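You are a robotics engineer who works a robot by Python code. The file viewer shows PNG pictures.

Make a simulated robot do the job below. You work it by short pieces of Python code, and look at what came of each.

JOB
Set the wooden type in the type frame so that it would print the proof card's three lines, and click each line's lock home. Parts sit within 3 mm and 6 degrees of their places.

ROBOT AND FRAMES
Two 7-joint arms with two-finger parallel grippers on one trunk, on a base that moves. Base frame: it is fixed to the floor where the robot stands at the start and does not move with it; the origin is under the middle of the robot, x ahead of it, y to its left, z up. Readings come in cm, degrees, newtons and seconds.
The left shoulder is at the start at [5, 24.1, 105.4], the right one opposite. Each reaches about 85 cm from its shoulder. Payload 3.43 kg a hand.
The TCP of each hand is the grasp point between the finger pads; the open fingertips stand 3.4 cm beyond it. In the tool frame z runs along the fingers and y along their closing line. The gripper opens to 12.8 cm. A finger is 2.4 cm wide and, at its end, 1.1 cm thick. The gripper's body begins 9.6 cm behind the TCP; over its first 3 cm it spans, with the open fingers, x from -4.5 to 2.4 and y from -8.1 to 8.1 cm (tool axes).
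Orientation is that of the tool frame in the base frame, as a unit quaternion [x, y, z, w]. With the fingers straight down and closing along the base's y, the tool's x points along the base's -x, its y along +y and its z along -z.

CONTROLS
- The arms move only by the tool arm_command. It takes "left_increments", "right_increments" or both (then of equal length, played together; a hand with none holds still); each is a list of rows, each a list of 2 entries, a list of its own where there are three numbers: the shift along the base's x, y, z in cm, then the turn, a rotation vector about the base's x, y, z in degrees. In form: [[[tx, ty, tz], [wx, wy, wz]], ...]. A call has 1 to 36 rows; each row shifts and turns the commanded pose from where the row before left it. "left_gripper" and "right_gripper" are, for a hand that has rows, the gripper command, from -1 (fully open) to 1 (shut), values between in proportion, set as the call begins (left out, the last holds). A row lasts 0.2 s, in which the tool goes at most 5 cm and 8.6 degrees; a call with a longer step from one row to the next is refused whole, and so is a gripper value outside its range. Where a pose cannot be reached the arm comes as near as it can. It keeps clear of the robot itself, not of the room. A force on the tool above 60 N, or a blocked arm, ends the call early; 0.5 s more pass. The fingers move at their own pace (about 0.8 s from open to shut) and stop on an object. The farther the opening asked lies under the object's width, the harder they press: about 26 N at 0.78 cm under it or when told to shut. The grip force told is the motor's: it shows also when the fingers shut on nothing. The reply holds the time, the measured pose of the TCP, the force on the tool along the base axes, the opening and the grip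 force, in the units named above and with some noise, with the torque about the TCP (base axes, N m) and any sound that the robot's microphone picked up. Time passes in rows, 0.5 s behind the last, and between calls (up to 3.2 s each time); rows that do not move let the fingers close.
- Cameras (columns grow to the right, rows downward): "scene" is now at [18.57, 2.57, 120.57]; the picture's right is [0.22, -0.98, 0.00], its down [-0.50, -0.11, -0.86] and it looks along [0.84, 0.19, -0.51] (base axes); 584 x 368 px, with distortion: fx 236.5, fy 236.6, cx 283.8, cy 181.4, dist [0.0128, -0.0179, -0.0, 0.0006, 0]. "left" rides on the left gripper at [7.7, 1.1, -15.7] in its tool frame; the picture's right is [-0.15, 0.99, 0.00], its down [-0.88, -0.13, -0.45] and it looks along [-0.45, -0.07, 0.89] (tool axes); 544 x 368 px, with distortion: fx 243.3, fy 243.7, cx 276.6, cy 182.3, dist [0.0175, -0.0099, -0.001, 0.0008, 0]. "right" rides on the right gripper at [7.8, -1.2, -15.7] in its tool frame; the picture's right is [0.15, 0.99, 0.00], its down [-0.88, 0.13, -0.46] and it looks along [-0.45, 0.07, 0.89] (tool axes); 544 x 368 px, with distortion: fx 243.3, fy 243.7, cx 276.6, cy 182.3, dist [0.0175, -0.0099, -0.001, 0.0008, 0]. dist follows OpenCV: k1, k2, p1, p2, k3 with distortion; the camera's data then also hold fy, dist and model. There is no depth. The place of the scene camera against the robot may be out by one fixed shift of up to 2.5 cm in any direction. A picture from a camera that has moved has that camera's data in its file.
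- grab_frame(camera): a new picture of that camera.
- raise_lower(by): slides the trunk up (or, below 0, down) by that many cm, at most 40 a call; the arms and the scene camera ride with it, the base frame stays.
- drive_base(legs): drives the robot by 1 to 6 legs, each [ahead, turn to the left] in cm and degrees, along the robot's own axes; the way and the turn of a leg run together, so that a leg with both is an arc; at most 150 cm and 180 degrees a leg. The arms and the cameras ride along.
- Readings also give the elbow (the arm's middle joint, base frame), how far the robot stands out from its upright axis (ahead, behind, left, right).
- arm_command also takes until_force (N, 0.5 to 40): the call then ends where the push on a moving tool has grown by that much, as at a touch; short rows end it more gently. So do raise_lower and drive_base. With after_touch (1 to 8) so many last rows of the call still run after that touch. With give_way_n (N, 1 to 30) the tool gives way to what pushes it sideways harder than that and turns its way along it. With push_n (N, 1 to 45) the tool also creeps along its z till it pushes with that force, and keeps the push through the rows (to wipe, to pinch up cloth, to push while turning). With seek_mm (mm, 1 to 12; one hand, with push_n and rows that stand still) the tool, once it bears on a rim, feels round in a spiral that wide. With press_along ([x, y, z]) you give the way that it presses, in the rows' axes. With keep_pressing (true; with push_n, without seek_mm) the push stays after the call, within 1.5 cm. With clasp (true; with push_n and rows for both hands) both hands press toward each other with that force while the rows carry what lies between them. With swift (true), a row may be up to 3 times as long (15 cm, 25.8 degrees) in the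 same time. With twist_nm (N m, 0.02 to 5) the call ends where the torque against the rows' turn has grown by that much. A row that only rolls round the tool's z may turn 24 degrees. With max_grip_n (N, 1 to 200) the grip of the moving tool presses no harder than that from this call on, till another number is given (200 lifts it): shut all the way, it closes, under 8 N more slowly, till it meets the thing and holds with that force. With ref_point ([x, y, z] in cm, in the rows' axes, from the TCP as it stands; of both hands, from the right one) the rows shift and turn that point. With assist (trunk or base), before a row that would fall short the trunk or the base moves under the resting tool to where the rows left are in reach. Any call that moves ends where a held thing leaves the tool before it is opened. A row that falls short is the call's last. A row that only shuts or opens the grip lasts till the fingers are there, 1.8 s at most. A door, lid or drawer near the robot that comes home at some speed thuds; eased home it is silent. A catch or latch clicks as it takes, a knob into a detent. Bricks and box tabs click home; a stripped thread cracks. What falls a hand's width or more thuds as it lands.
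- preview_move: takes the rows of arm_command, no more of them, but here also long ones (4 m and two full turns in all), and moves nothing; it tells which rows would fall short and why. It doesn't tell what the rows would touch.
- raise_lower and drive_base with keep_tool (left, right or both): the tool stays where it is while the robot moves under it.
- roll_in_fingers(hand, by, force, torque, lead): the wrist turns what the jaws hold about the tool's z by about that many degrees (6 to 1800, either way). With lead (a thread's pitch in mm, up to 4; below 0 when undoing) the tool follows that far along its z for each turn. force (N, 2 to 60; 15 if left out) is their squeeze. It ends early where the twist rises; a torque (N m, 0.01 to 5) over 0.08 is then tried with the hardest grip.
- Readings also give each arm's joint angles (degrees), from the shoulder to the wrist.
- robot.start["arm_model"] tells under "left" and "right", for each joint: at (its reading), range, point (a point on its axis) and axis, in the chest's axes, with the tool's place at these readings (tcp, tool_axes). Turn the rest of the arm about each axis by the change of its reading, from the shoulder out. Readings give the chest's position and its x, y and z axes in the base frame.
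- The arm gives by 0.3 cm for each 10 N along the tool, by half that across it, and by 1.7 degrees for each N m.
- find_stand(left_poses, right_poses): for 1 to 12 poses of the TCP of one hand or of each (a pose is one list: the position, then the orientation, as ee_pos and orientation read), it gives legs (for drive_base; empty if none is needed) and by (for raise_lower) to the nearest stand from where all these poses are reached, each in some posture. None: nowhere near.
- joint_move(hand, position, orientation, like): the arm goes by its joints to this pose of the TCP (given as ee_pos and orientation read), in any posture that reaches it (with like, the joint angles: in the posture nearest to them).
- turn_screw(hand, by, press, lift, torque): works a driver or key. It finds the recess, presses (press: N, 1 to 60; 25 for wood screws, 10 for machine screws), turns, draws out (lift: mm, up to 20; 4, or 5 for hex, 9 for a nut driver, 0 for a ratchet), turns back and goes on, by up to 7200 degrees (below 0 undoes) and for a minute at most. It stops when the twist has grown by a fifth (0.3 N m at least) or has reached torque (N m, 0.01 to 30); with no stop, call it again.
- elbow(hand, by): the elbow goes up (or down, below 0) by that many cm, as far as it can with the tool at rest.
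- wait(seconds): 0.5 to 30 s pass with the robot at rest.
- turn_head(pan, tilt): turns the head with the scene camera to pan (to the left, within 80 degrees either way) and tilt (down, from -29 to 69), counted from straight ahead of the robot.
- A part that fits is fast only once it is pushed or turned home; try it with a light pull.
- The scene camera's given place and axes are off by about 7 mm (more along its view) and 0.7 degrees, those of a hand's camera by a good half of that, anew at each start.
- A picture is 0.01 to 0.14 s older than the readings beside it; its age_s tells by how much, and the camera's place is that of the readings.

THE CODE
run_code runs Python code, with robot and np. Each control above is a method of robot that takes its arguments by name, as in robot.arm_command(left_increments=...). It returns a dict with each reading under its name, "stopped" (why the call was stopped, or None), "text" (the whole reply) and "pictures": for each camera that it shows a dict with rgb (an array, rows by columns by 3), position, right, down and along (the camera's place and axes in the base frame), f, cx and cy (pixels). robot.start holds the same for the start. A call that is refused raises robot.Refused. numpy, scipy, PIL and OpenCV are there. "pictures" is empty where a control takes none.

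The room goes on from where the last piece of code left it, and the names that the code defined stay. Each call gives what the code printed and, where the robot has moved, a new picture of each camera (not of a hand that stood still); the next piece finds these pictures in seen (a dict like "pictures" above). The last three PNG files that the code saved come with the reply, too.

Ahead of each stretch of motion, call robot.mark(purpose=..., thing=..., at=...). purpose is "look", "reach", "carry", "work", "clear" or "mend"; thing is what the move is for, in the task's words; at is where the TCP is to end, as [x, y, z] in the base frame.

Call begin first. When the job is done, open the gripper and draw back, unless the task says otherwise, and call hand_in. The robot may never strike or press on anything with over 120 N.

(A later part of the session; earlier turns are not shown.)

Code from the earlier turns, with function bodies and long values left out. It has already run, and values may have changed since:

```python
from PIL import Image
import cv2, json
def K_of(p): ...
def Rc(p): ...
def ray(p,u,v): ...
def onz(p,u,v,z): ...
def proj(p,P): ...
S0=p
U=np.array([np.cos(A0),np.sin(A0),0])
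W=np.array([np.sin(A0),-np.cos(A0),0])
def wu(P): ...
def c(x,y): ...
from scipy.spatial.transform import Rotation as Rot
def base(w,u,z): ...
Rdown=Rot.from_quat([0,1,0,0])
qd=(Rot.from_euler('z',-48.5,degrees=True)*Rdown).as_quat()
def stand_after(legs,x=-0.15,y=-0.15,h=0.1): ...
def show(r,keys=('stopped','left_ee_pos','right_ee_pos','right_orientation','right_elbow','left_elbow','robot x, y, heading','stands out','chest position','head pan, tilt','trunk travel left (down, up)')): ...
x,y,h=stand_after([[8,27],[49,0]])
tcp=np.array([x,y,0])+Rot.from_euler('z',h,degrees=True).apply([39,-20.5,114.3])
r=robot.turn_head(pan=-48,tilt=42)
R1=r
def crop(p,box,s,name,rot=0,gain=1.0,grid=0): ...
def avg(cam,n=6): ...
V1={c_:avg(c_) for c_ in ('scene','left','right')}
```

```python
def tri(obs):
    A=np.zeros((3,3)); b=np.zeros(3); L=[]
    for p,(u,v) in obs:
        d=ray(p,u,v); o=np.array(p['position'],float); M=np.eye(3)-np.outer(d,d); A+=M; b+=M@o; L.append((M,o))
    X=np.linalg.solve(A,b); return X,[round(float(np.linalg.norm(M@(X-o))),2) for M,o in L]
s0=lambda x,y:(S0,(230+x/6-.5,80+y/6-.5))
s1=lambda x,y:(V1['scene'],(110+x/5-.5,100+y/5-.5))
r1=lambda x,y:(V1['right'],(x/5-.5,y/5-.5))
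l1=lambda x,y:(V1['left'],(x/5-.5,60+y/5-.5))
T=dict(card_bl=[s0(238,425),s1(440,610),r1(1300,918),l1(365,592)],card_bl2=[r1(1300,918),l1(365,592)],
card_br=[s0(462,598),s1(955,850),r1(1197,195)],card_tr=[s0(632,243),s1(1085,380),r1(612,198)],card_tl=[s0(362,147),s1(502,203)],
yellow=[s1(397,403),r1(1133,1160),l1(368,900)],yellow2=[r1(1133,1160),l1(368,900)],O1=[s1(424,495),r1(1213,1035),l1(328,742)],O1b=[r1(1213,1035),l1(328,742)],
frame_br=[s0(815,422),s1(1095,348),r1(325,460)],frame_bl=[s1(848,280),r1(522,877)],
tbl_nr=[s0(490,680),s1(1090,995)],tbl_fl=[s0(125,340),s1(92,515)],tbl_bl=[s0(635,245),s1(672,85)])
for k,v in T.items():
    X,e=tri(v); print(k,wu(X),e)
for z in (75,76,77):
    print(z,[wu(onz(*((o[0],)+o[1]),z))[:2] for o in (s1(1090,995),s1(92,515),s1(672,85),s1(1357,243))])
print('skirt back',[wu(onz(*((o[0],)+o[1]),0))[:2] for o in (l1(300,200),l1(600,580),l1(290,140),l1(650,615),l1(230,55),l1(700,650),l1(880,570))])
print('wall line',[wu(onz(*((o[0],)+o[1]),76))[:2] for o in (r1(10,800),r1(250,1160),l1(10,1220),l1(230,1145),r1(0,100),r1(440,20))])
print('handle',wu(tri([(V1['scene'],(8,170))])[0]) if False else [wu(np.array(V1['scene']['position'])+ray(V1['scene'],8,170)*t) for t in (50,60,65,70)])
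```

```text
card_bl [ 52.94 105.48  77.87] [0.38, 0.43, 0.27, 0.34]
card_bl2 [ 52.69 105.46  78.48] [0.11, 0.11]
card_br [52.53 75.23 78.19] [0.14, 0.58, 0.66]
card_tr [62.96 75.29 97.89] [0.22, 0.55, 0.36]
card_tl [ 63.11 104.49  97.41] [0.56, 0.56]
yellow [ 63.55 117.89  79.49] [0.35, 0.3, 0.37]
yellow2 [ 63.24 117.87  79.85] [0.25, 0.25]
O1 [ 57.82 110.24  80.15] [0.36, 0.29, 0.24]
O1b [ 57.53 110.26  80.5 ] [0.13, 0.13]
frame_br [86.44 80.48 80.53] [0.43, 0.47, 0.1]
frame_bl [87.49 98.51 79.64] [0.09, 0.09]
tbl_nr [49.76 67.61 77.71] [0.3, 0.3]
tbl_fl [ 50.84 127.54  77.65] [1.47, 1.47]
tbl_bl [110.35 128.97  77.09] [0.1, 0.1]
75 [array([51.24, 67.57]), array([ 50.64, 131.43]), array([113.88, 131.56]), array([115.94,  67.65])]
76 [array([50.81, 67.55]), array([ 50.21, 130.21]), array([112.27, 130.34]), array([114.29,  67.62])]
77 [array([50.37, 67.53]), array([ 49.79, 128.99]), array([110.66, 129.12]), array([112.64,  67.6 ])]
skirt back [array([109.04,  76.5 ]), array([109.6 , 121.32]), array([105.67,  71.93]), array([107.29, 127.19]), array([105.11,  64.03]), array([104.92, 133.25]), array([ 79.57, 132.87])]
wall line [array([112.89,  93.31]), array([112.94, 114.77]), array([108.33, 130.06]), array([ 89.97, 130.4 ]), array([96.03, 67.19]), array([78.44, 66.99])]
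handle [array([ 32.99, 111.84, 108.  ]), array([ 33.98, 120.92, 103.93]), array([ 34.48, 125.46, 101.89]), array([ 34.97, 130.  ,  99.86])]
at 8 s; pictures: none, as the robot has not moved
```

```python
from PIL import ImageDraw
def ortho(p,wr,ur,z,s,gain=1.3):
    # picture: up = +w, left = +u (as seen from the table's front)
    ws=wr[1]-(np.arange(int((wr[1]-wr[0])*s))+.5)/s; us=ur[1]-(np.arange(int((ur[1]-ur[0])*s))+.5)/s
    WW,UU=np.meshgrid(ws,us,indexing='ij')
    P=WW[...,None]*W+UU[...,None]*U+np.array([0,0,z])
    X=(P-np.array(p['position']))@Rc(p)
    x=X[...,0]/X[...,2]; y=X[...,1]/X[...,2]; r2=x*x+y*y; k1,k2,p1,p2,k3=p['dist']
    f=1+k1*r2+k2*r2*r2
    xd=x*f+2*p1*x*y+p2*(r2+2*x*x); yd=y*f+p1*(r2+2*y*y)+2*p2*x*y
    mx=(xd*p['f']+p['cx']).astype(np.float32); my=(yd*p['fy']+p['cy']).astype(np.float32)
    bad=(X[...,2]<1)|(r2>2.6); mx[bad]=-10
    return np.clip(cv2.remap(p['rgb'].astype(np.float32),mx,my,cv2.INTER_CUBIC)*gain,0,255).astype(np.uint8)
def gridimg(a,wr,ur,s,step=5,lines=False):
    im=Image.fromarray(a); d=ImageDraw.Draw(im)
    for w in np.arange(np.ceil(wr[0]/step)*step,wr[1],step):
        y=(wr[1]-w)*s; d.text((2,y-5),f'{w:g}',fill=(0,255,255))
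        for u in np.arange(np.ceil(ur[0]/step)*step,ur[1],step):
            x=(ur[1]-u)*s; d.line([x-3,y,x+3,y],fill=(0,255,255)); d.line([x,y-3,x,y+3],fill=(0,255,255))
    for u in np.arange(np.ceil(ur[0]/step)*step,ur[1],step):
        d.text(((ur[1]-u)*s-8,2),f'{u:g}',fill=(0,255,255))
    return im
wr,ur=(48,116),(64,134)
for n,k in zip('abc',('scene','right','left')):
    gridimg(ortho(V1[k],wr,ur,80.3,16),wr,ur,16).save(n+'.png')
```

```text
at 8 s; pictures: a.png, b.png, c.png
```

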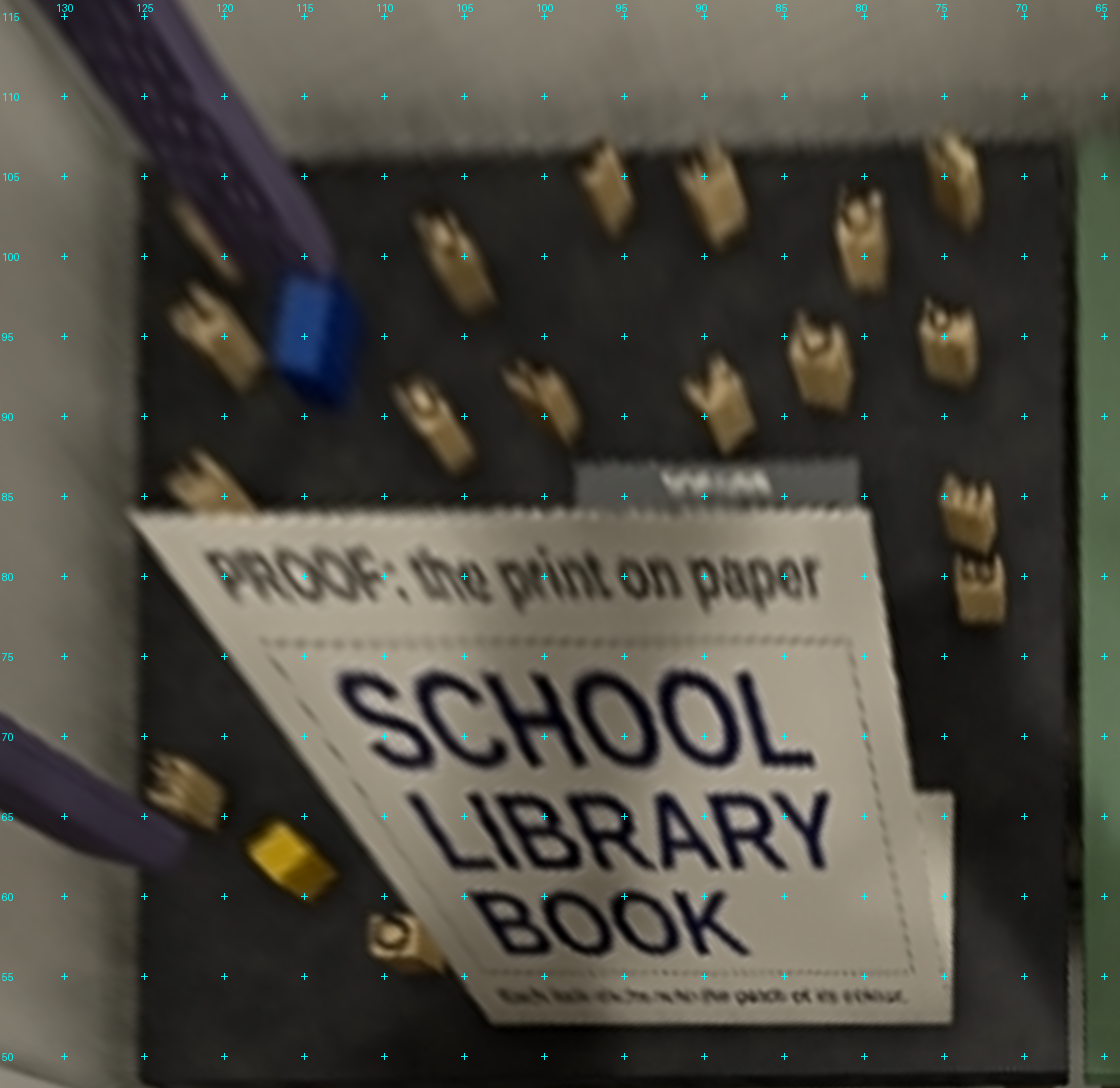

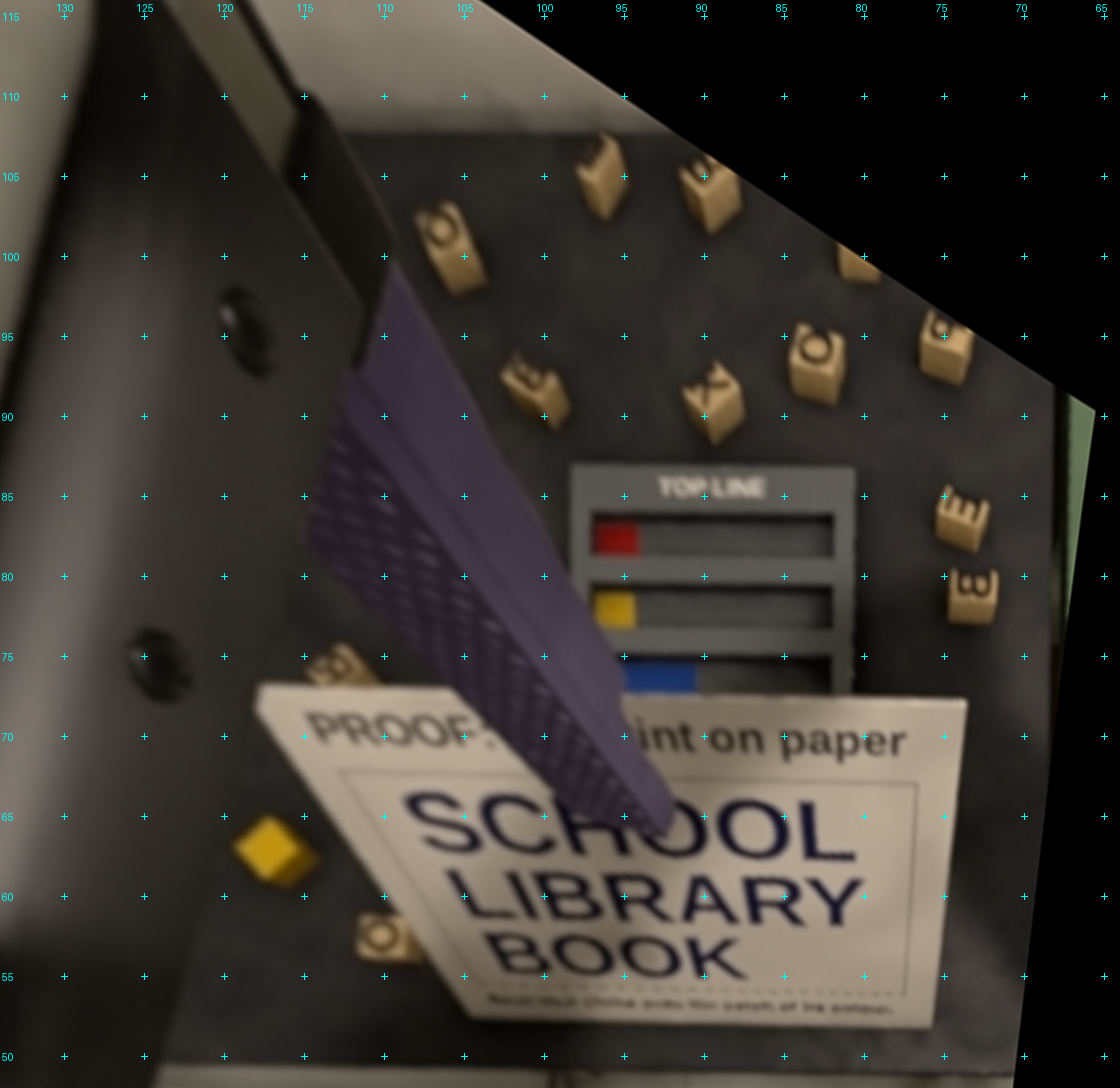

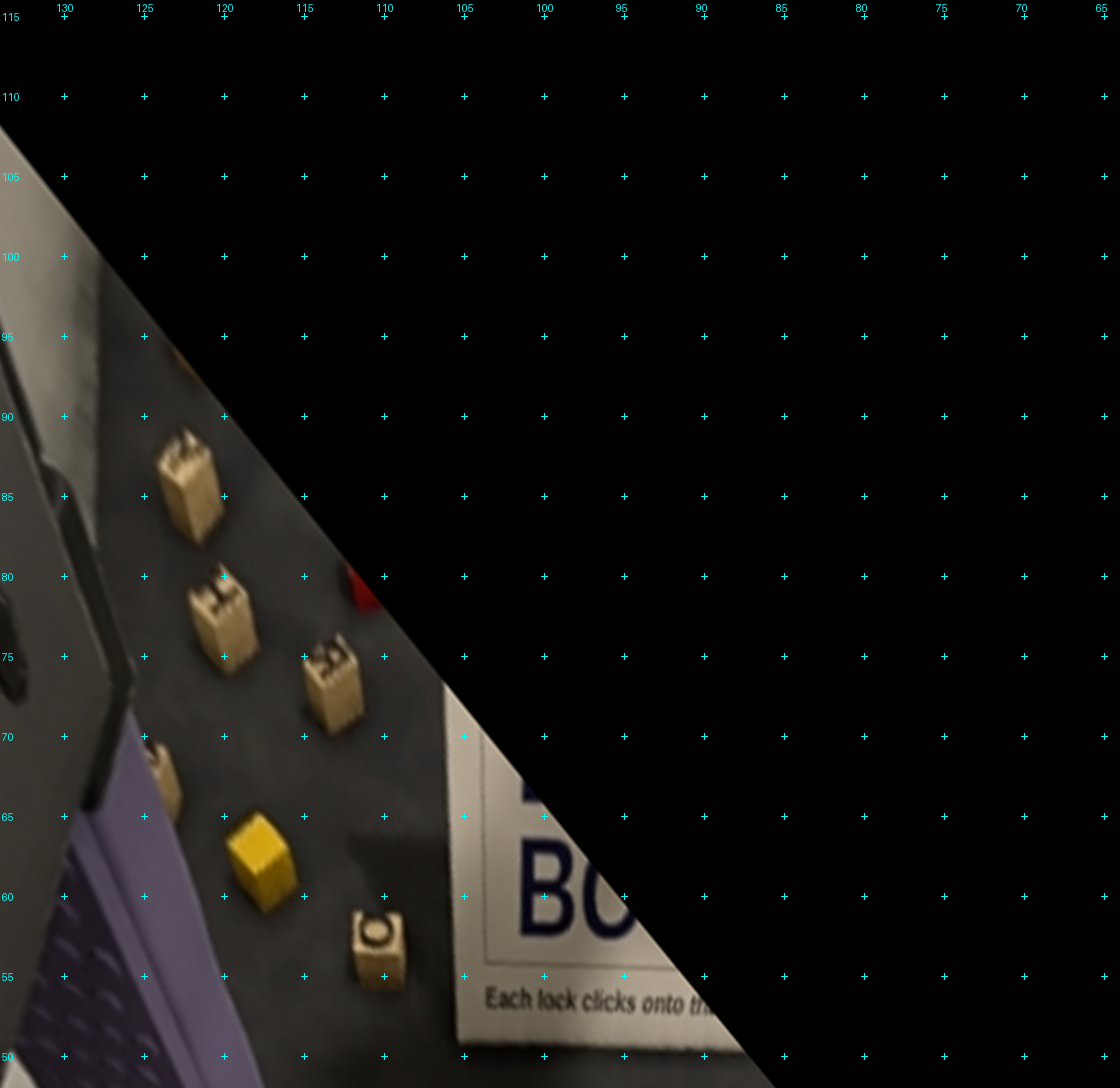

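```python
from scipy.optimize import least_squares
AM=robot.start['arm_model']
def fk(hand,q):
    m=AM[hand]; R=np.eye(3); t=np.zeros(3); pts=[]
    for i in range(7):
        p_=np.array(m['point'][i]); a=np.array(m['axis'][i]); a=a/np.linalg.norm(a)
        pts.append(R@p_+t)
        Ri=Rot.from_rotvec(a*np.radians(q[i]-m['at'][i])).as_matrix()
        t=t+R@(p_-Ri@p_); R=R@Ri
    Rt=R@np.array(m['tool_axes']).T
    return R@np.array(m['tcp'])+t,Rt,np.array(pts)
for q in ([0,0,0,0,0,0,0],[90,0,0,2,0,0,0],[90,90,0,2,0,0,0],[90,90,-90,90,0,0,0]):
    t,R_,pts=fk('right',q); print(q,t,'elbow',pts[3],'wrist',pts[5],'\n',R_.T)
# probe which stands find_stand allows, with far poses for the right hand
cur=R1['robot x, y, heading']
def toolR(yaw,lean=0):
    # yaw: direction (deg, from +w toward +u) in which the hand "faces" (-tool x); lean: fingers swing toward that direction
    return Rot.from_euler('z',-48.5+yaw,degrees=True)*Rot.from_euler('y',-lean,degrees=True)*Rdown
for (w,u,yaw,lean) in [(106,74.5,0,0),(106,74.5,0,15),(106,96.5,0,0),(109,96.5,0,0),(112,96.5,0,0),(115,96.5,0,0),(103,122,40,0),(103,122,40,20)]:
    r=robot.find_stand(right_poses=[list(base(w,u,82))+list(toolR(yaw,lean).as_quat())])
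    if r['legs'] is not None:
        x,y,h=stand_after(r['legs'],*cur); print((w,u,yaw,lean),r['legs'],r['by'],wu([x,y,0]),h+48.5)
    else: print((w,u,yaw,lean),None)
```

```text
[0, 0, 0, 0, 0, 0, 0] [  4.99 -24.12 -84.61] elbow [  7.   -24.12 -31.  ] wrist [  4.99 -24.11 -61.01] 
 [[-1.  0.  0.]
 [ 0.  1. -0.]
 [-0. -0. -1.]]
[90, 0, 0, 2, 0, 0, 0] [ 89.64 -24.12   1.86] elbow [ 36.   -24.12   2.  ] wrist [ 66.06 -24.11   1.04] 
 [[ 0.03  0.   -1.  ]
 [ 0.    1.    0.  ]
 [ 1.   -0.    0.03]]
[90, 90, 0, 2, 0, 0, 0] [   4.99 -108.75    1.87] elbow [  4.99 -55.11   2.  ] wrist [  5.   -85.17   1.04] 
 [[-0.   -0.03 -1.  ]
 [ 1.   -0.   -0.  ]
 [-0.   -1.    0.03]]
[90, 90, -90, 90, 0, 0, 0] [ 60.6  -57.12   0.  ] elbow [  7.   -55.11   0.  ] wrist [ 37.   -57.12  -0.  ] 
 [[ 0. -1. -0.]
 [ 0.  0. -1.]
 [ 1.  0.  0.]]
(106, 74.5, 0, 0) [[30.0, 0.0]] -10.0 [24.47 83.51  0.  ] 75.0
(106, 74.5, 0, 15) [[30.0, 0.0]] -10.0 [24.47 83.51  0.  ] 75.0
(106, 96.5, 0, 0) [[45.0, 0.0]] -20.0 [28.35 98.    0.  ] 75.0
(109, 96.5, 0, 0) [[45.0, 0.0]] -20.0 [28.35 98.    0.  ] 75.0
(112, 96.5, 0, 0) None
(115, 96.5, 0, 0) None
(103, 122, 40, 0) [[45.0, 0.0], [0.0, 15.0]] -10.0 [28.35 98.    0.  ] 90.0
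(103, 122, 40, 20) [[45.0, 0.0], [0.0, 15.0]] 0.0 [28.35 98.    0.  ] 90.0
at 8 s; pictures: scene
```

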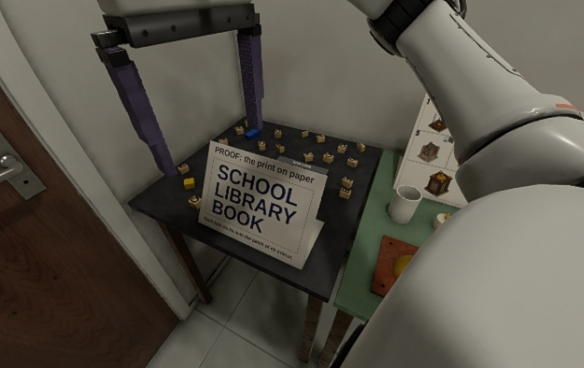

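```python
def T_stand(w,u,rel):
    T=np.eye(4); T[:3,:3]=Rot.from_euler('z',rel-48.5,degrees=True).as_matrix(); T[:3,3]=base(w,u,0); return T
Tc=np.eye(4); Tc[:3,:3]=Rot.from_euler('z',26.5,degrees=True).as_matrix(); Tc[:2,3]=[51.99,23.87]
def emu(stand,poses,hand='right',r0=None):
    r0=r0 or R1
    M=Tc@np.linalg.inv(T_stand(*stand)); rows=[]
    P=np.array(r0[hand+'_ee_pos']); Q=Rot.from_quat(r0[hand+'_orientation'])
    for (w,u,z,R_) in poses:
        P2=M[:3,:3]@base(w,u,z)+M[:3,3]; Q2=Rot.from_matrix(M[:3,:3])*R_
        rows.append([[float(v) for v in P2-P],[float(v) for v in (Q2*Q.inv()).as_rotvec(degrees=True)]]); P,Q=P2,Q2
    return robot.preview_move(**{hand+'_increments':rows})
for yaw in (90,-90):
  r=emu((28,94,58),[(80,90,110,toolR(0)),(80,90,90,toolR(yaw)),(82.5,83,82.5,toolR(yaw)),(73.5,83,82.5,toolR(yaw)),(73.5,95,82.5,toolR(yaw)),(105,90,85,toolR(yaw/2)),(106,74.5,82,toolR(0)),(96.5,122,85,toolR(40)),(68,122,85,toolR(90))])
  print({k:v for k,v in r.items() if k!='pictures'})
```

```text
{'stopped': None, 'text': 'right hand would fall short: row 1, 2, 3, 4, 5, 6, 7 (row 1: joint 1, 6 at its end (1 is at the shoulder); short by 9.3 cm and 18.0 degrees; another posture of the arm reaches the last pose; with assist the robot looks for a place from which the rows are in reach)', 'right hand would fall short': 'row 1, 2, 3, 4, 5, 6, 7 (row 1: joint 1, 6 at its end (1 is at the shoulder); short by 9.3 cm and 18.0 degrees; another posture of the arm reaches the last pose; with assist the robot looks for a place from which the rows are in reach)'}
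{'stopped': None, 'text': 'right hand would fall short: row 1, 2, 3, 4 (row 1: joint 1, 6 at its end (1 is at the shoulder); short by 9.3 cm and 18.0 degrees; another posture of the arm reaches the last pose; with assist the robot looks for a place from which the rows are in reach)', 'right hand would fall short': 'row 1, 2, 3, 4 (row 1: joint 1, 6 at its end (1 is at the shoulder); short by 9.3 cm and 18.0 degrees; another posture of the arm reaches the last pose; with assist the robot looks for a place from which the rows are in reach)'}
at 8 s; pictures: scene
```

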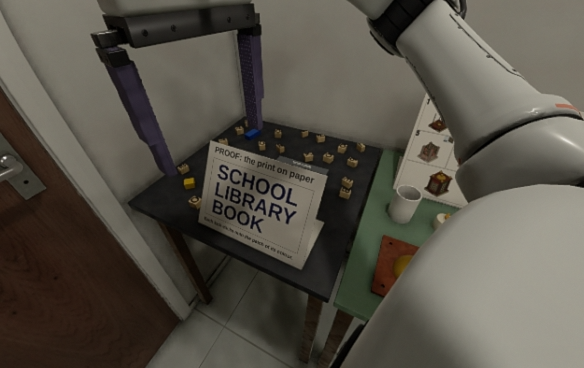

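```python
def fk_fast(q,hand='right'):
    return fk(hand,q)
RG=np.array(AM['right']['range'])
def ik(Pc,Rm,q0,ez=None,hand='right'):
    def f(q):
        t,R_,pts=fk(hand,q)
        e=list(t-Pc)+list(Rot.from_matrix(R_@Rm.T).as_rotvec()*30)
        if ez is not None: e.append(0.2*(pts[3][2]-ez))
        else: e+=list(0.002*(q-q0))
        return np.array(e)
    s=least_squares(f,np.clip(q0,RG[:,0]+.01,RG[:,1]-.01),bounds=(RG[:,0],RG[:,1]),max_nfev=60)
    return s.x,np.linalg.norm(s.fun[:6])
def chest_T(stand,zc):
    T=T_stand(*stand); T[2,3]=zc; return T
tg=[('top',82.5,83,82.5,90,0),('bot',73.5,83,82.5,90,0),('botL',73.5,94,82.5,90,0),('top-',82.5,83,82.5,-90,0),('bot-',73.5,83,82.5,-90,0),('B',79.5,73,81.5,0,0),('far',106,96.5,81.5,0,15),('farR',106,74.5,81.5,0,15),('farL',96.5,122,81.5,40,15),('corner',103,122,81.5,40,25),('O',57.7,110.3,81.5,90,0),('x',68,124,81.5,90,10),('hover',78,88,95,90,0)]
for stand,zc in [((28,94,58),121),((27,94,45),121)]:
    print(stand,zc); T=chest_T(stand,zc); Ti=np.linalg.inv(T); 
    for n,w,u,z,yaw,lean in tg:
        Pc=Ti[:3,:3]@base(w,u,z)+Ti[:3,3]; Rm=Ti[:3,:3]@toolR(yaw,lean).as_matrix()
        best=None
        for q0 in ([50,60,-80,90,0,70,0],[0,60,-30,120,0,70,-100],[50,60,-80,90,0,70,120],[50,60,-80,90,-70,90,-100]):
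            q,e=ik(Pc,Rm,np.array(q0,float),ez=-10)
            if best is None or e<best[1]: best=(q,e)
            if e<0.05: break
        q,e=best; el=T[:3,:3]@fk('right',q)[2][3]+T[:3,3]
        print(f'{n:7s}',np.round(q),round(e,2),wu(el))
```

```text
(28, 94, 58) 121
top     [ 119.  128. -133.  118. -115.   82.  146.] 0.0 [ 64.61  59.34 111.  ]
bot     [ 113.  138. -135.  135.   57.  -83.  -26.] 0.0 [ 58.99  57.13 111.  ]
botL    [ 114.  101. -147.  133. -118.   69. -172.] 0.24 [ 75.21  66.17 117.59]
top-    [ 119.  128. -133.  118. -115.   82.  -34.] 0.0 [ 64.61  59.34 111.  ]
bot-    [ 113.  138. -135.  135. -123.   83.  -26.] 0.0 [ 58.99  57.13 111.  ]
B       [ 111.  146. -124.  118. -116.   80. -142.] 0.0 [ 55.18  56.33 111.  ]
far     [  26.   69.  -33.   68. -117.   68. -128.] 0.0 [ 78.95  76.   111.  ]
farR    [ 140.  114. -143.   68. -112.   64. -155.] 0.0 [ 72.18  64.95 111.  ]
farL    [ 62.  47. -72.  60.  67. -65.  32.] 0.0 [ 79.93  91.28 111.  ]
corner  [ 62.  47. -73.  52.  66. -52.  27.] 0.0 [ 79.97  91.06 111.  ]
O       [ 64.  48. -98. 128.  59. -81.  52.] 0.0 [ 79.99  91.   111.  ]
x       [ 65.  44. -87. 102.  64. -70.  28.] 0.0 [ 79.57  92.86 111.  ]
hover   [ 126.  124. -118.  135. -102.  105.  162.] 0.0 [ 67.33  60.94 111.  ]
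(27, 94, 45) 121
top     [ 120.   94. -147.  111. -102.   65.  156.] 0.39 [ 69.53  58.58 119.09]
bot     [ 118.  104. -147.  129. -115.   72.  167.] 0.38 [ 65.38  55.44 116.39]
botL    [ 24.  71. -47. 123.  64. -82.   1.] 0.0 [ 72.19  64.36 111.  ]
top-    [ -25.   70.   10.  111. -112.   82.  -29.] 0.0 [ 66.54  58.   111.  ]
bot-    [ 118.  104. -147.  129. -115.   72.  -13.] 0.38 [ 65.38  55.44 116.39]
B       [ 124.  123. -139.  114. -114.   80. -134.] 0.0 [ 57.9   52.94 111.  ]
far     [  60.   49.  -66.   49. -116.   67. -135.] 0.0 [ 76.92  78.3  111.  ]
farR    [  23.   70.  -27.   58. -111.   64. -154.] 0.0 [ 72.32  64.57 111.  ]
farL    [ 69.  16. -68.  25.  64. -64.  14.] 0.0 [ 72.62  95.93 111.  ]
corner  [ 69.  11. -35.   9.  38. -51.  -1.] 0.74 [ 71.57  97.81 111.54]
O       [ 69.  33. -99. 117.  65. -80.  42.] 0.0 [ 76.19  87.34 111.  ]
x       [ 70.  26. -91.  86.  69. -70.  18.] 0.0 [ 74.93  91.32 111.  ]
hover   [  -6.   71.   12.  126. -103.  106.  166.] 0.0 [ 69.01  60.33 111.  ]
at 8 s; pictures: none, as the robot has not moved
```

```python
from scipy.spatial.transform import Slerp
LAST=R1
def cur_pose(hand='right'):
    return np.array(LAST[hand+'_ee_pos'],float),Rot.from_quat(LAST[hand+'_orientation'])
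def make_rows(P0,Q0,wps,vmax=4.0,wmax=7.5,n=None,smooth=True):
    """wps: list of (P,Q). Polyline with rounded corners, eased ends."""
    Ps=[np.array(P0,float)]+[np.array(p_,float) for p_,_ in wps]; Qs=[Q0]+[q_ for _,q_ in wps]
    cost=[max(np.linalg.norm(Ps[i+1]-Ps[i])/vmax,np.degrees((Qs[i+1]*Qs[i].inv()).magnitude())/wmax,1e-3) for i in range(len(wps))]
    cs=np.r_[0,np.cumsum(cost)]; tot=cs[-1]
    N=n or max(2,int(np.ceil(tot+1.0)))
    v=np.ones(N)
    if N>=4: v[0]=v[-1]=0.5
    s=np.r_[0,np.cumsum(v)]/v.sum()*tot; s[-1]=tot
    sl=Slerp(cs,Rot.concatenate(Qs))
    PP=np.array([np.interp(s,cs,np.array(Ps)[:,k]) for k in range(3)]).T; QQ=sl(np.clip(s,0,tot))
    return [[[float(x) for x in PP[i+1]-PP[i]],[float(x) for x in (QQ[i+1]*QQ[i].inv()).as_rotvec(degrees=True)]] for i in range(N)]
def robot_T(r=None):
    r=r or LAST; T=np.eye(4); T[:3,:3]=np.array(r['chest axes']).T; T[:3,3]=r['chest position']; return T
T=robot_T()
PL=T[:3,:3]@np.array([-2,36,-80.])+T[:3,3]; PLm=T[:3,:3]@np.array([26,34,-48.])+T[:3,3]
P0,Q0=cur_pose('left')
rowsL=make_rows(P0,Q0,[(PLm,Q0),(PL,Q0)],vmax=4.6); print(len(rowsL))
P0,Q0=cur_pose('right'); print(wu(P0))
rowsR=make_rows(P0,Q0,[(base(71,79,99.5),toolR(75))],n=len(rowsL))
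print(robot.preview_move(left_increments=rowsL,right_increments=rowsR)['text'])
```

```text
22
[ 46.62  87.04 114.39]
left hand would fall short: row 20, 21, 22 (row 20: the arm would meet the robot's body; short by 3.9 cm and 0.0 degrees; no clear posture reaches the last pose from here; it does with the base 10.0 cm ahead and 0.0 to the left and the trunk moved by -15.0; with assist the robot looks for a place from which the rows are in reach)
at 8 s; pictures: scene
```

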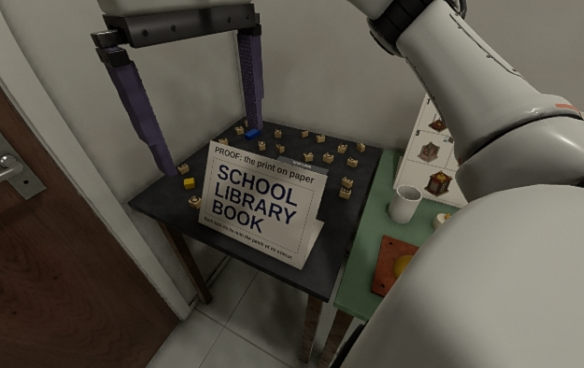

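```python
P0,Q0=cur_pose('left')
for tgt,pitch in [((-4,36,-75),0),((-8,36,-75),10),((-12,35,-76),15),((-4,40,-78),0),((-18,33,-77),20),((-8,38,-72),0)]:
    PL=T[:3,:3]@np.array(tgt,float)+T[:3,3]
    Q1=Rot.from_rotvec(T[:3,1]*np.radians(pitch))*Q0
    rows=make_rows(P0,Q0,[(PLm,Q0),(PL,Q1)],vmax=4.6)
    print(tgt,pitch,len(rows),robot.preview_move(left_increments=rows)['text'])
```

```text
(-4, 36, -75) 0 21 left hand would fall short: row 20, 21 (row 20: the arm would meet the robot's body; short by 2.1 cm and 0.0 degrees; another posture of the arm reaches the last pose; with assist the robot looks for a place from which the rows are in reach)
(-8, 36, -75) 10 22 every row is in reach
(-12, 35, -76) 15 23 left hand would fall short: row 22 (row 22: the arm would meet the robot's body; short by 4.5 cm and 1.0 degrees; another posture of the arm reaches the last pose; with assist the robot looks for a place from which the rows are in reach)
(-4, 40, -78) 0 22 every row is in reach
(-18, 33, -77) 20 24 left hand would fall short: row 22, 23, 24 (row 22: the arm would meet the robot's body; short by 2.6 cm and 1.0 degrees; another posture of the arm reaches the last pose; with assist the robot looks for a place from which the rows are in reach)
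(-8, 38, -72) 0 21 every row is in reach
at 8 s; pictures: scene
```

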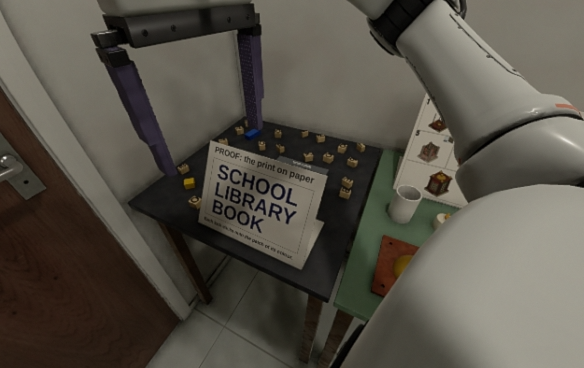

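```python
def do(r):
    global LAST; LAST=r; return r
def brief(r,hand='right'):
    Q=Rot.from_quat(r[hand+'_orientation']).as_matrix()
    print('stop:',r['stopped'],'| tcp',wu(r[hand+'_ee_pos']),'| elbow',wu(r[hand+'_elbow']),'| q',np.round(r[hand+'_joint angles']),'| gap',r[hand+'_finger_gap'],'gf',r[hand+'_grasp_force'],'| F',wu(r[hand+'_force']),'| chest z',r['chest position'][2])
    extra=[k for k in r if k not in R1]
    for k in extra: print('   ',k,':',r[k])
robot.mark(purpose="reach",thing="the wooden type on its table",at=[float(v) for v in base(71,79,105)])
do(robot.raise_lower(by=5.5))
T=robot_T()
PL=T[:3,:3]@np.array([-6,40,-77.])+T[:3,3]; PLm=T[:3,:3]@np.array([26,35,-48.])+T[:3,3]
P0,Q0=cur_pose('left'); rowsL=make_rows(P0,Q0,[(PLm,Q0),(PL,Q0)],vmax=4.6)
P0,Q0=cur_pose('right'); rowsR=make_rows(P0,Q0,[(base(71,79,105),toolR(75))],n=len(rowsL))
pv=robot.preview_move(left_increments=rowsL,right_increments=rowsR)['text']; print(pv)
if 'every row' in pv:
    r=do(robot.arm_command(left_increments=rowsL,right_increments=rowsR)); brief(r); brief(r,'left'); print(r['stands out'])
```

```text
every row is in reach
stop: None | tcp [ 70.95  79.03 105.08] | elbow [ 72.21  49.63 122.  ] | q [ 111.   85.  -98.  106.  -85.  102. -159.] | gap 12.82 gf 0.2 | F [-0.51  0.18 -0.7 ] | chest z 120.86
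    left joints allow a turn about the tool's z of : [30.0, -260.0]
    right joints allow a turn about the tool's z of : [330.0, -10.0]
stop: None | tcp [-23.45  59.36  43.68] | elbow [-24.19  58.41  97.2 ] | q [ -31.   34.  -41.   50. -164.    6. -145.] | gap 12.8 gf 0.0 | F [-0.55 -0.32 -0.4 ] | chest z 120.86
    left joints allow a turn about the tool's z of : [30.0, -260.0]
    right joints allow a turn about the tool's z of : [330.0, -10.0]
[42.0, 28.0, 48.0, 60.6]
at 14 s; pictures: scene, right, left
```

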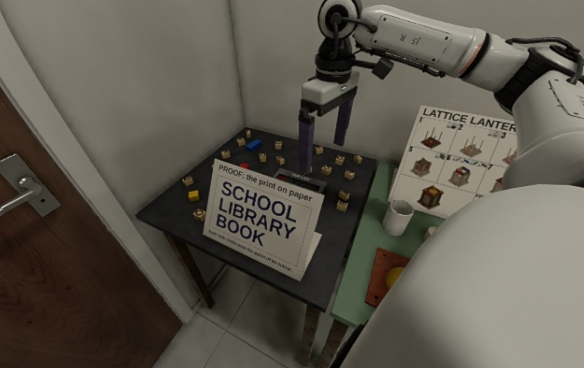

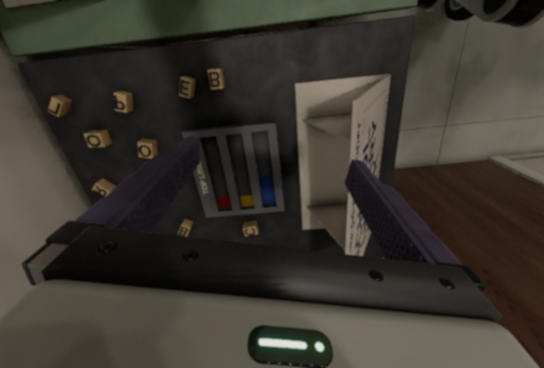

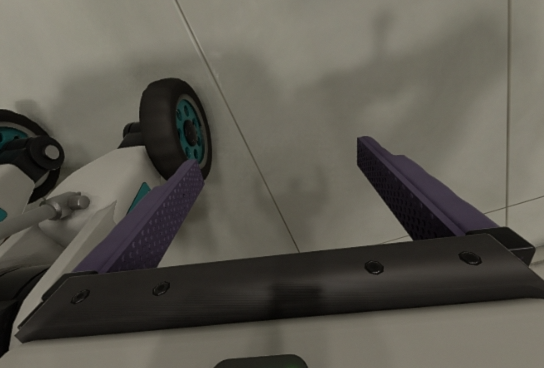

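```python
V2={c_:avg(c_,8) for c_ in ('scene','right')}
wr,ur=(62,112),(66,110)
gridimg(ortho(V2['right'],wr,ur,80.3,24,1.5),wr,ur,24).save('a.png')
crop(V2['scene'],(130,110,390,270),5.5,'b.png',gain=1.5)
pl=seen['left']; Ti=np.linalg.inv(robot_T())
for q in [(175,80),(212,130),(140,110),(180,180),(20,110),(65,160)]:
    for z in (8,): 
        X=onz(pl,*q,z); print(q,Ti[:3,:3]@X+Ti[:3,3])
```

```text
(175, 80) [ -12.64   21.   -112.86]
(212, 130) [  -2.1    25.49 -112.86]
(140, 110) [  -8.22   11.99 -112.86]
(180, 180) [   8.39   14.86 -112.86]
(20, 110) [ -11.75  -12.44 -112.86]
(65, 160) [  -0.17   -9.14 -112.86]
at 14 s; pictures: a.png, b.png
```

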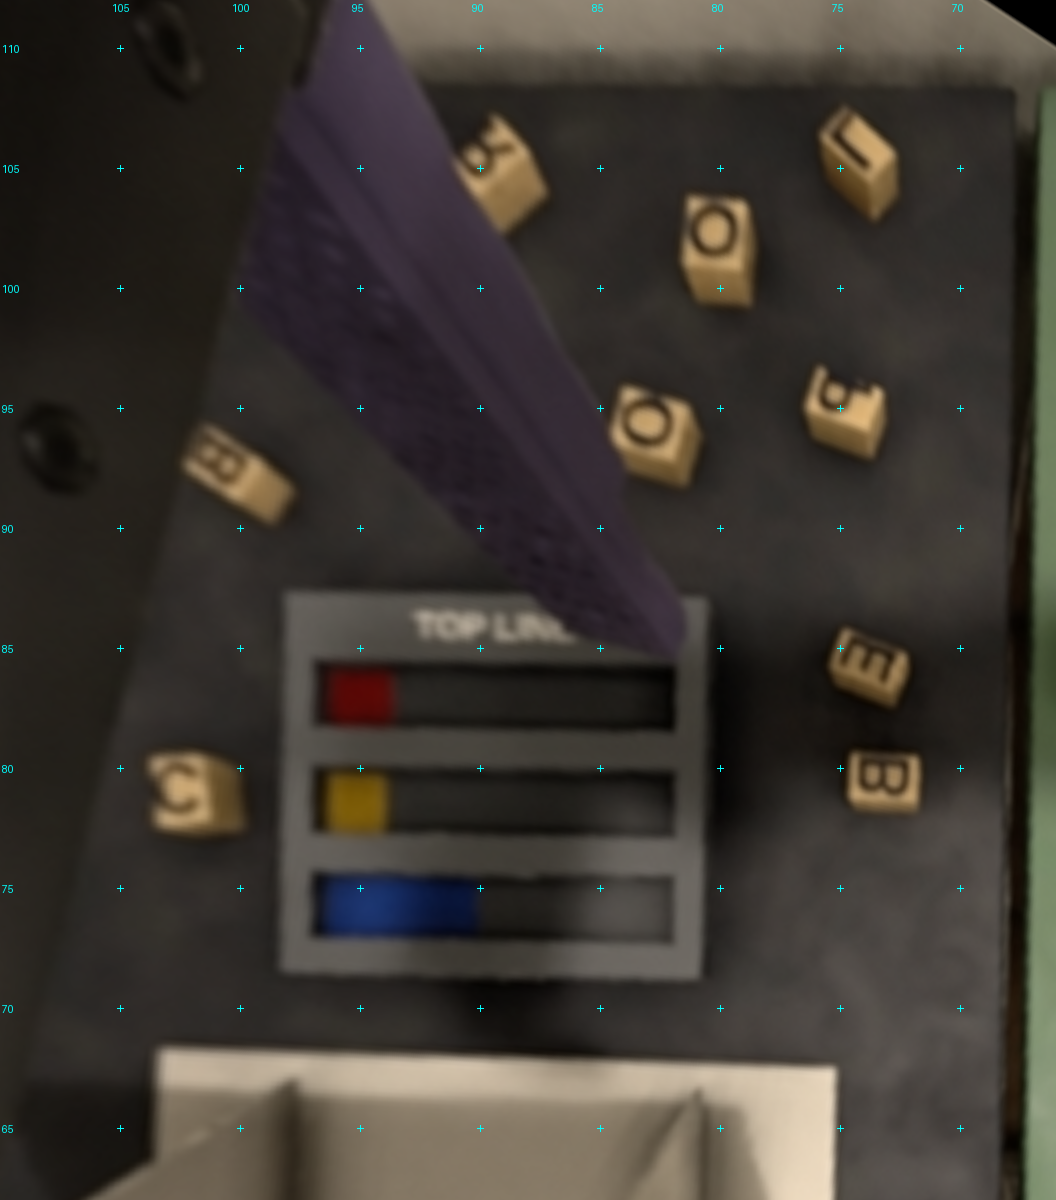

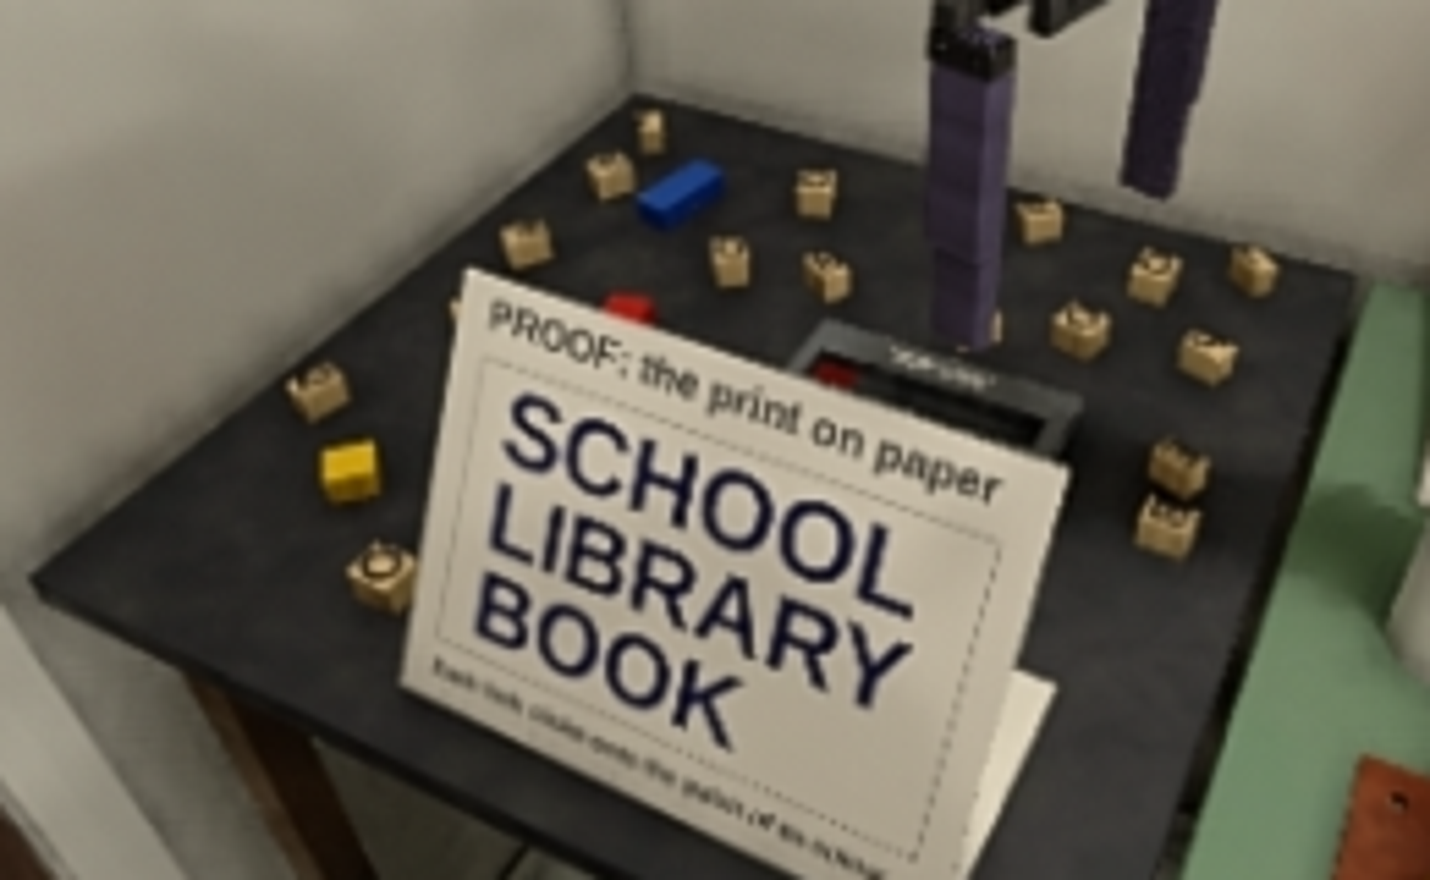

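```python
cur=LAST['robot x, y, heading']; print(cur, wu([cur[0],cur[1],0]))
def probe(dx,dy,dh,zc=120.9):
    Tn=robot_T(); Tn[:3,3]=Tn[:3,3]+Tn[:3,:3]@np.array([dx,dy,0]); Tn[:3,:3]=Tn[:3,:3]@Rot.from_euler('z',dh,degrees=True).as_matrix(); Tn[2,3]=zc
    out={}
    for hand,qs in (('right',[[90,20,-90,14,0,0,0],[90,80,-90,14,0,0,0],[20,100,0,14,0,0,0]]),('left',[[90,85,-90,14,0,0,0],[-50,30,0,14,0,0,0],[10,20,0,14,0,0,0]])):
        L=[]
        for q in qs:
            t,R_,_=fk(hand,q); L.append([float(v) for v in Tn[:3,:3]@t+Tn[:3,3]]+[float(v) for v in Rot.from_matrix(Tn[:3,:3]@R_).as_quat()])
        out[hand+'_poses']=L
    r=robot.find_stand(**out)
    if r['legs'] is None: print((dx,dy,dh),wu(Tn[:3,3]),None)
    else:
        x,y,h=stand_after(r['legs'],*cur); print((dx,dy,dh),wu(Tn[:3,3]),'->',wu([x,y,0]),h+48.5,r['by'])
for a in [(15,0,0),(30,0,0),(45,0,0),(45,0,-15),(45,0,-30),(37.5,0,-30),(37.5,-7.5,-30),(45,-7.5,-30),(37.5,-7.5,0),(45,-7.5,0)]: probe(*a)
```

```text
[51.91, 23.62, 26.5] [16.71 54.53  0.  ]
(15, 0, 0) [ 20.47  69.27 120.9 ] None
(30, 0, 0) [ 24.37  83.75 120.9 ] None
(45, 0, 0) [ 28.28  98.24 120.9 ] None
(45, 0, -15) [ 28.28  98.24 120.9 ] None
(45, 0, -30) [ 28.28  98.24 120.9 ] None
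(37.5, 0, -30) [ 26.32  91.   120.9 ] None
(37.5, -7.5, -30) [ 33.57  89.04 120.9 ] None
(45, -7.5, -30) [ 35.52  96.28 120.9 ] None
(37.5, -7.5, 0) [ 33.57  89.04 120.9 ] None
(45, -7.5, 0) [ 35.52  96.28 120.9 ] None
at 14 s; pictures: scene
```

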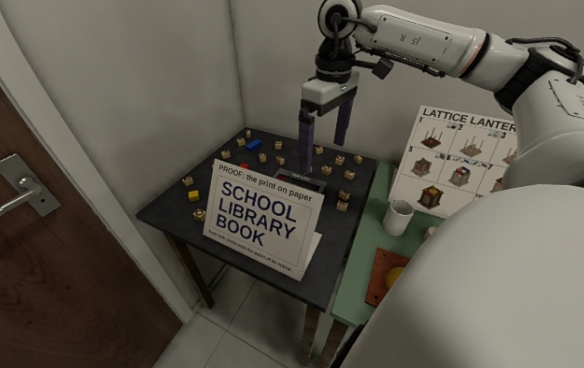

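```python
def fs(L):
    r=robot.find_stand(right_poses=[[float(v) for v in base(w,u,z)]+[float(v) for v in toolR(yaw,lean).as_quat()] for (w,u,z,yaw,lean) in L])
    if r['legs'] is None: print(L,None)
    else:
        x,y,h=stand_after(r['legs'],*cur); print(L,'->',r['legs'],wu([x,y,0]),round(h+48.5),r['by'])
fs([(103,122,82,30,20)])
fs([(103,122,82,30,20),(106,74.5,82,0,10),(73.5,83,82.5,-90,0),(57.7,110,82,90,0)])
fs([(106,74.5,82,0,0),(73.5,83,82.5,-90,0)])
fs([(108,74.5,82,0,0)]); fs([(110,85,82,0,0)]); fs([(111,90,82,0,0)]); fs([(100,60,82,0,0)]); fs([(106,60,82,0,0)]); fs([(106,50,82,0,0)]); fs([(110,30,82,0,0)])
fs([(95,120,82,0,0)]); fs([(100,110,82,0,0)])
```

```text
[(103, 122, 82, 30, 20)] -> [[45.0, 0.0]] [28.35 98.    0.  ] 75 -20.0
[(103, 122, 82, 30, 20), (106, 74.5, 82, 0, 10), (73.5, 83, 82.5, -90, 0), (57.7, 110, 82, 90, 0)] -> [[37.5, 0.0]] [26.41 90.75  0.  ] 75 0.0
[(106, 74.5, 82, 0, 0), (73.5, 83, 82.5, -90, 0)] -> [[30.0, 0.0]] [24.47 83.51  0.  ] 75 -10.0
[(108, 74.5, 82, 0, 0)] None
[(110, 85, 82, 0, 0)] None
[(111, 90, 82, 0, 0)] None
[(100, 60, 82, 0, 0)] -> [[0.0, -90.0], [7.5, 0.0], [0.0, 90.0]] [23.95 52.59  0.  ] 75 -10.0
[(106, 60, 82, 0, 0)] -> [[0.0, 45.0], [-21.21, 0.0], [0.0, -30.0]] [27.31 36.16  0.  ] 90 -10.0
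[(106, 50, 82, 0, 0)] -> [[0.0, 45.0], [-31.82, 0.0], [0.0, -30.0]] [32.62 26.97  0.  ] 90 -20.0
[(110, 30, 82, 0, 0)] -> [[0.0, 45.0], [-31.82, 0.0], [0.0, -30.0]] [32.62 26.97  0.  ] 90 -20.0
[(95, 120, 82, 0, 0)] -> [[45.0, 0.0]] [28.35 98.    0.  ] 75 -20.0
[(100, 110, 82, 0, 0)] -> [[45.0, 0.0]] [28.35 98.    0.  ] 75 -20.0
at 14 s; pictures: scene
```

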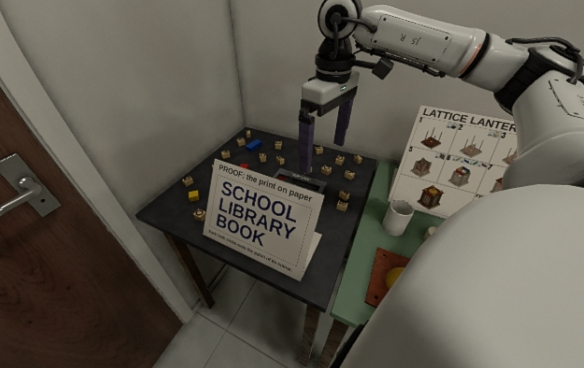

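```python
robot.mark(purpose="reach",thing="the wooden type on its table",at=[float(v) for v in base(89.4,92.2,105)])
r=do(robot.drive_base(legs=[[27,0]])); brief(r); print(wu(r['chest position']),r['robot x, y, heading'])
V3={c_:avg(c_,8) for c_ in ('scene','right')}
wr,ur=(52,110),(84,132)
gridimg(ortho(V3['right'],wr,ur,80.3,22,1.5),wr,ur,22).save('a.png')
```

```text
stop: None | tcp [ 77.97 105.14 104.99] | elbow [ 79.05  75.8  122.29] | q [ 111.   85.  -98.  106.  -85.  102. -159.] | gap 12.82 gf 0.0 | F [ 0.76  0.26 -1.  ] | chest z 120.83
[ 23.68  81.17 120.83] [76.53, 36.2, 26.4]
at 16 s; pictures: scene, right, left, a.png
```

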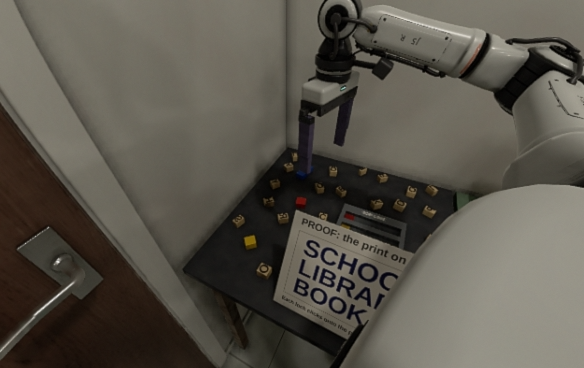

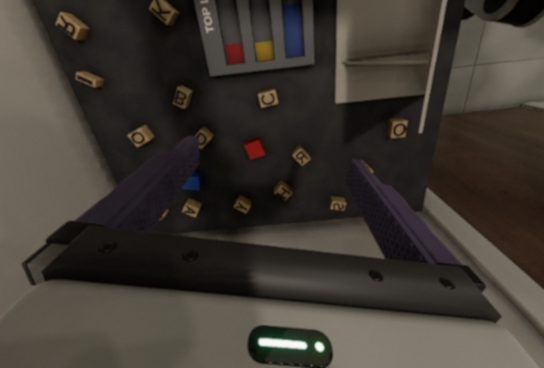

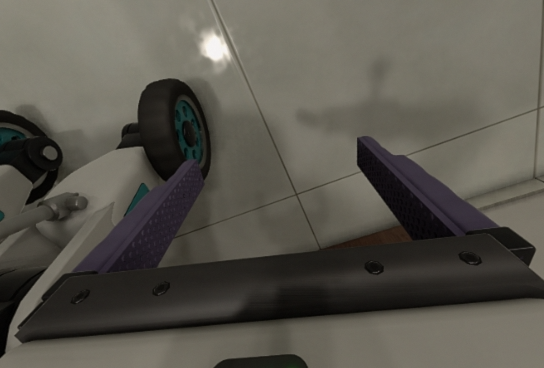

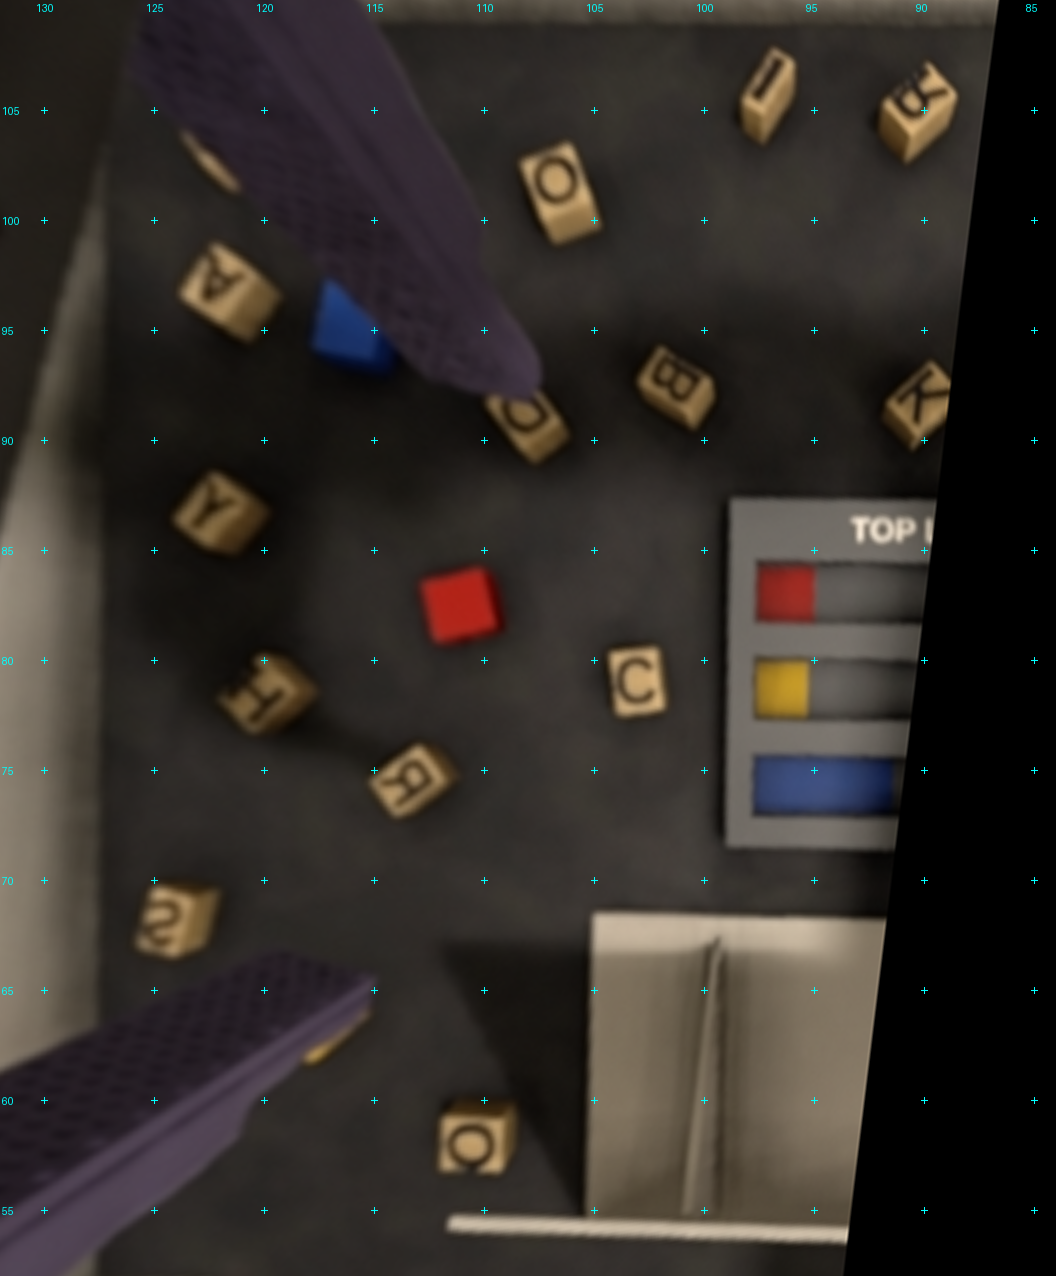

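```python
r=do(robot.drive_base(legs=[[13.5,-24]])); brief(r); print(wu(r['chest position']),r['robot x, y, heading'],r['stands out'])
V4={c_:avg(c_,8) for c_ in ('scene','right')}
wr,ur=(66,112),(70,130)
gridimg(ortho(V4['right'],wr,ur,80.3,22,1.5),wr,ur,22).save('a.png')
crop(V4['scene'],(0,40,400,330),3.5,'b.png',gain=1.4)
```

```text
stop: stopped in leg 1: the robot was blocked (the scanner: something stands in the base's way); the commanded pose is now the measured one | tcp [ 87.96  94.79 105.04] | elbow [ 78.47  66.74 122.31] | q [ 111.   85.  -98.  106.  -85.  102. -159.] | gap 12.82 gf 0.1 | F [ 0.86 -0.23 -0.2 ] | chest z 120.77
    stops so far : 1
    stopped in leg 1 : the robot was blocked (the scanner: something stands in the base's way); the commanded pose is now the measured one
[ 28.53  91.36 120.77] [87.21, 39.32, 5.8] [42.0, 28.0, 48.0, 60.6]
at 22 s; pictures: scene, right, left, a.png, b.png
```

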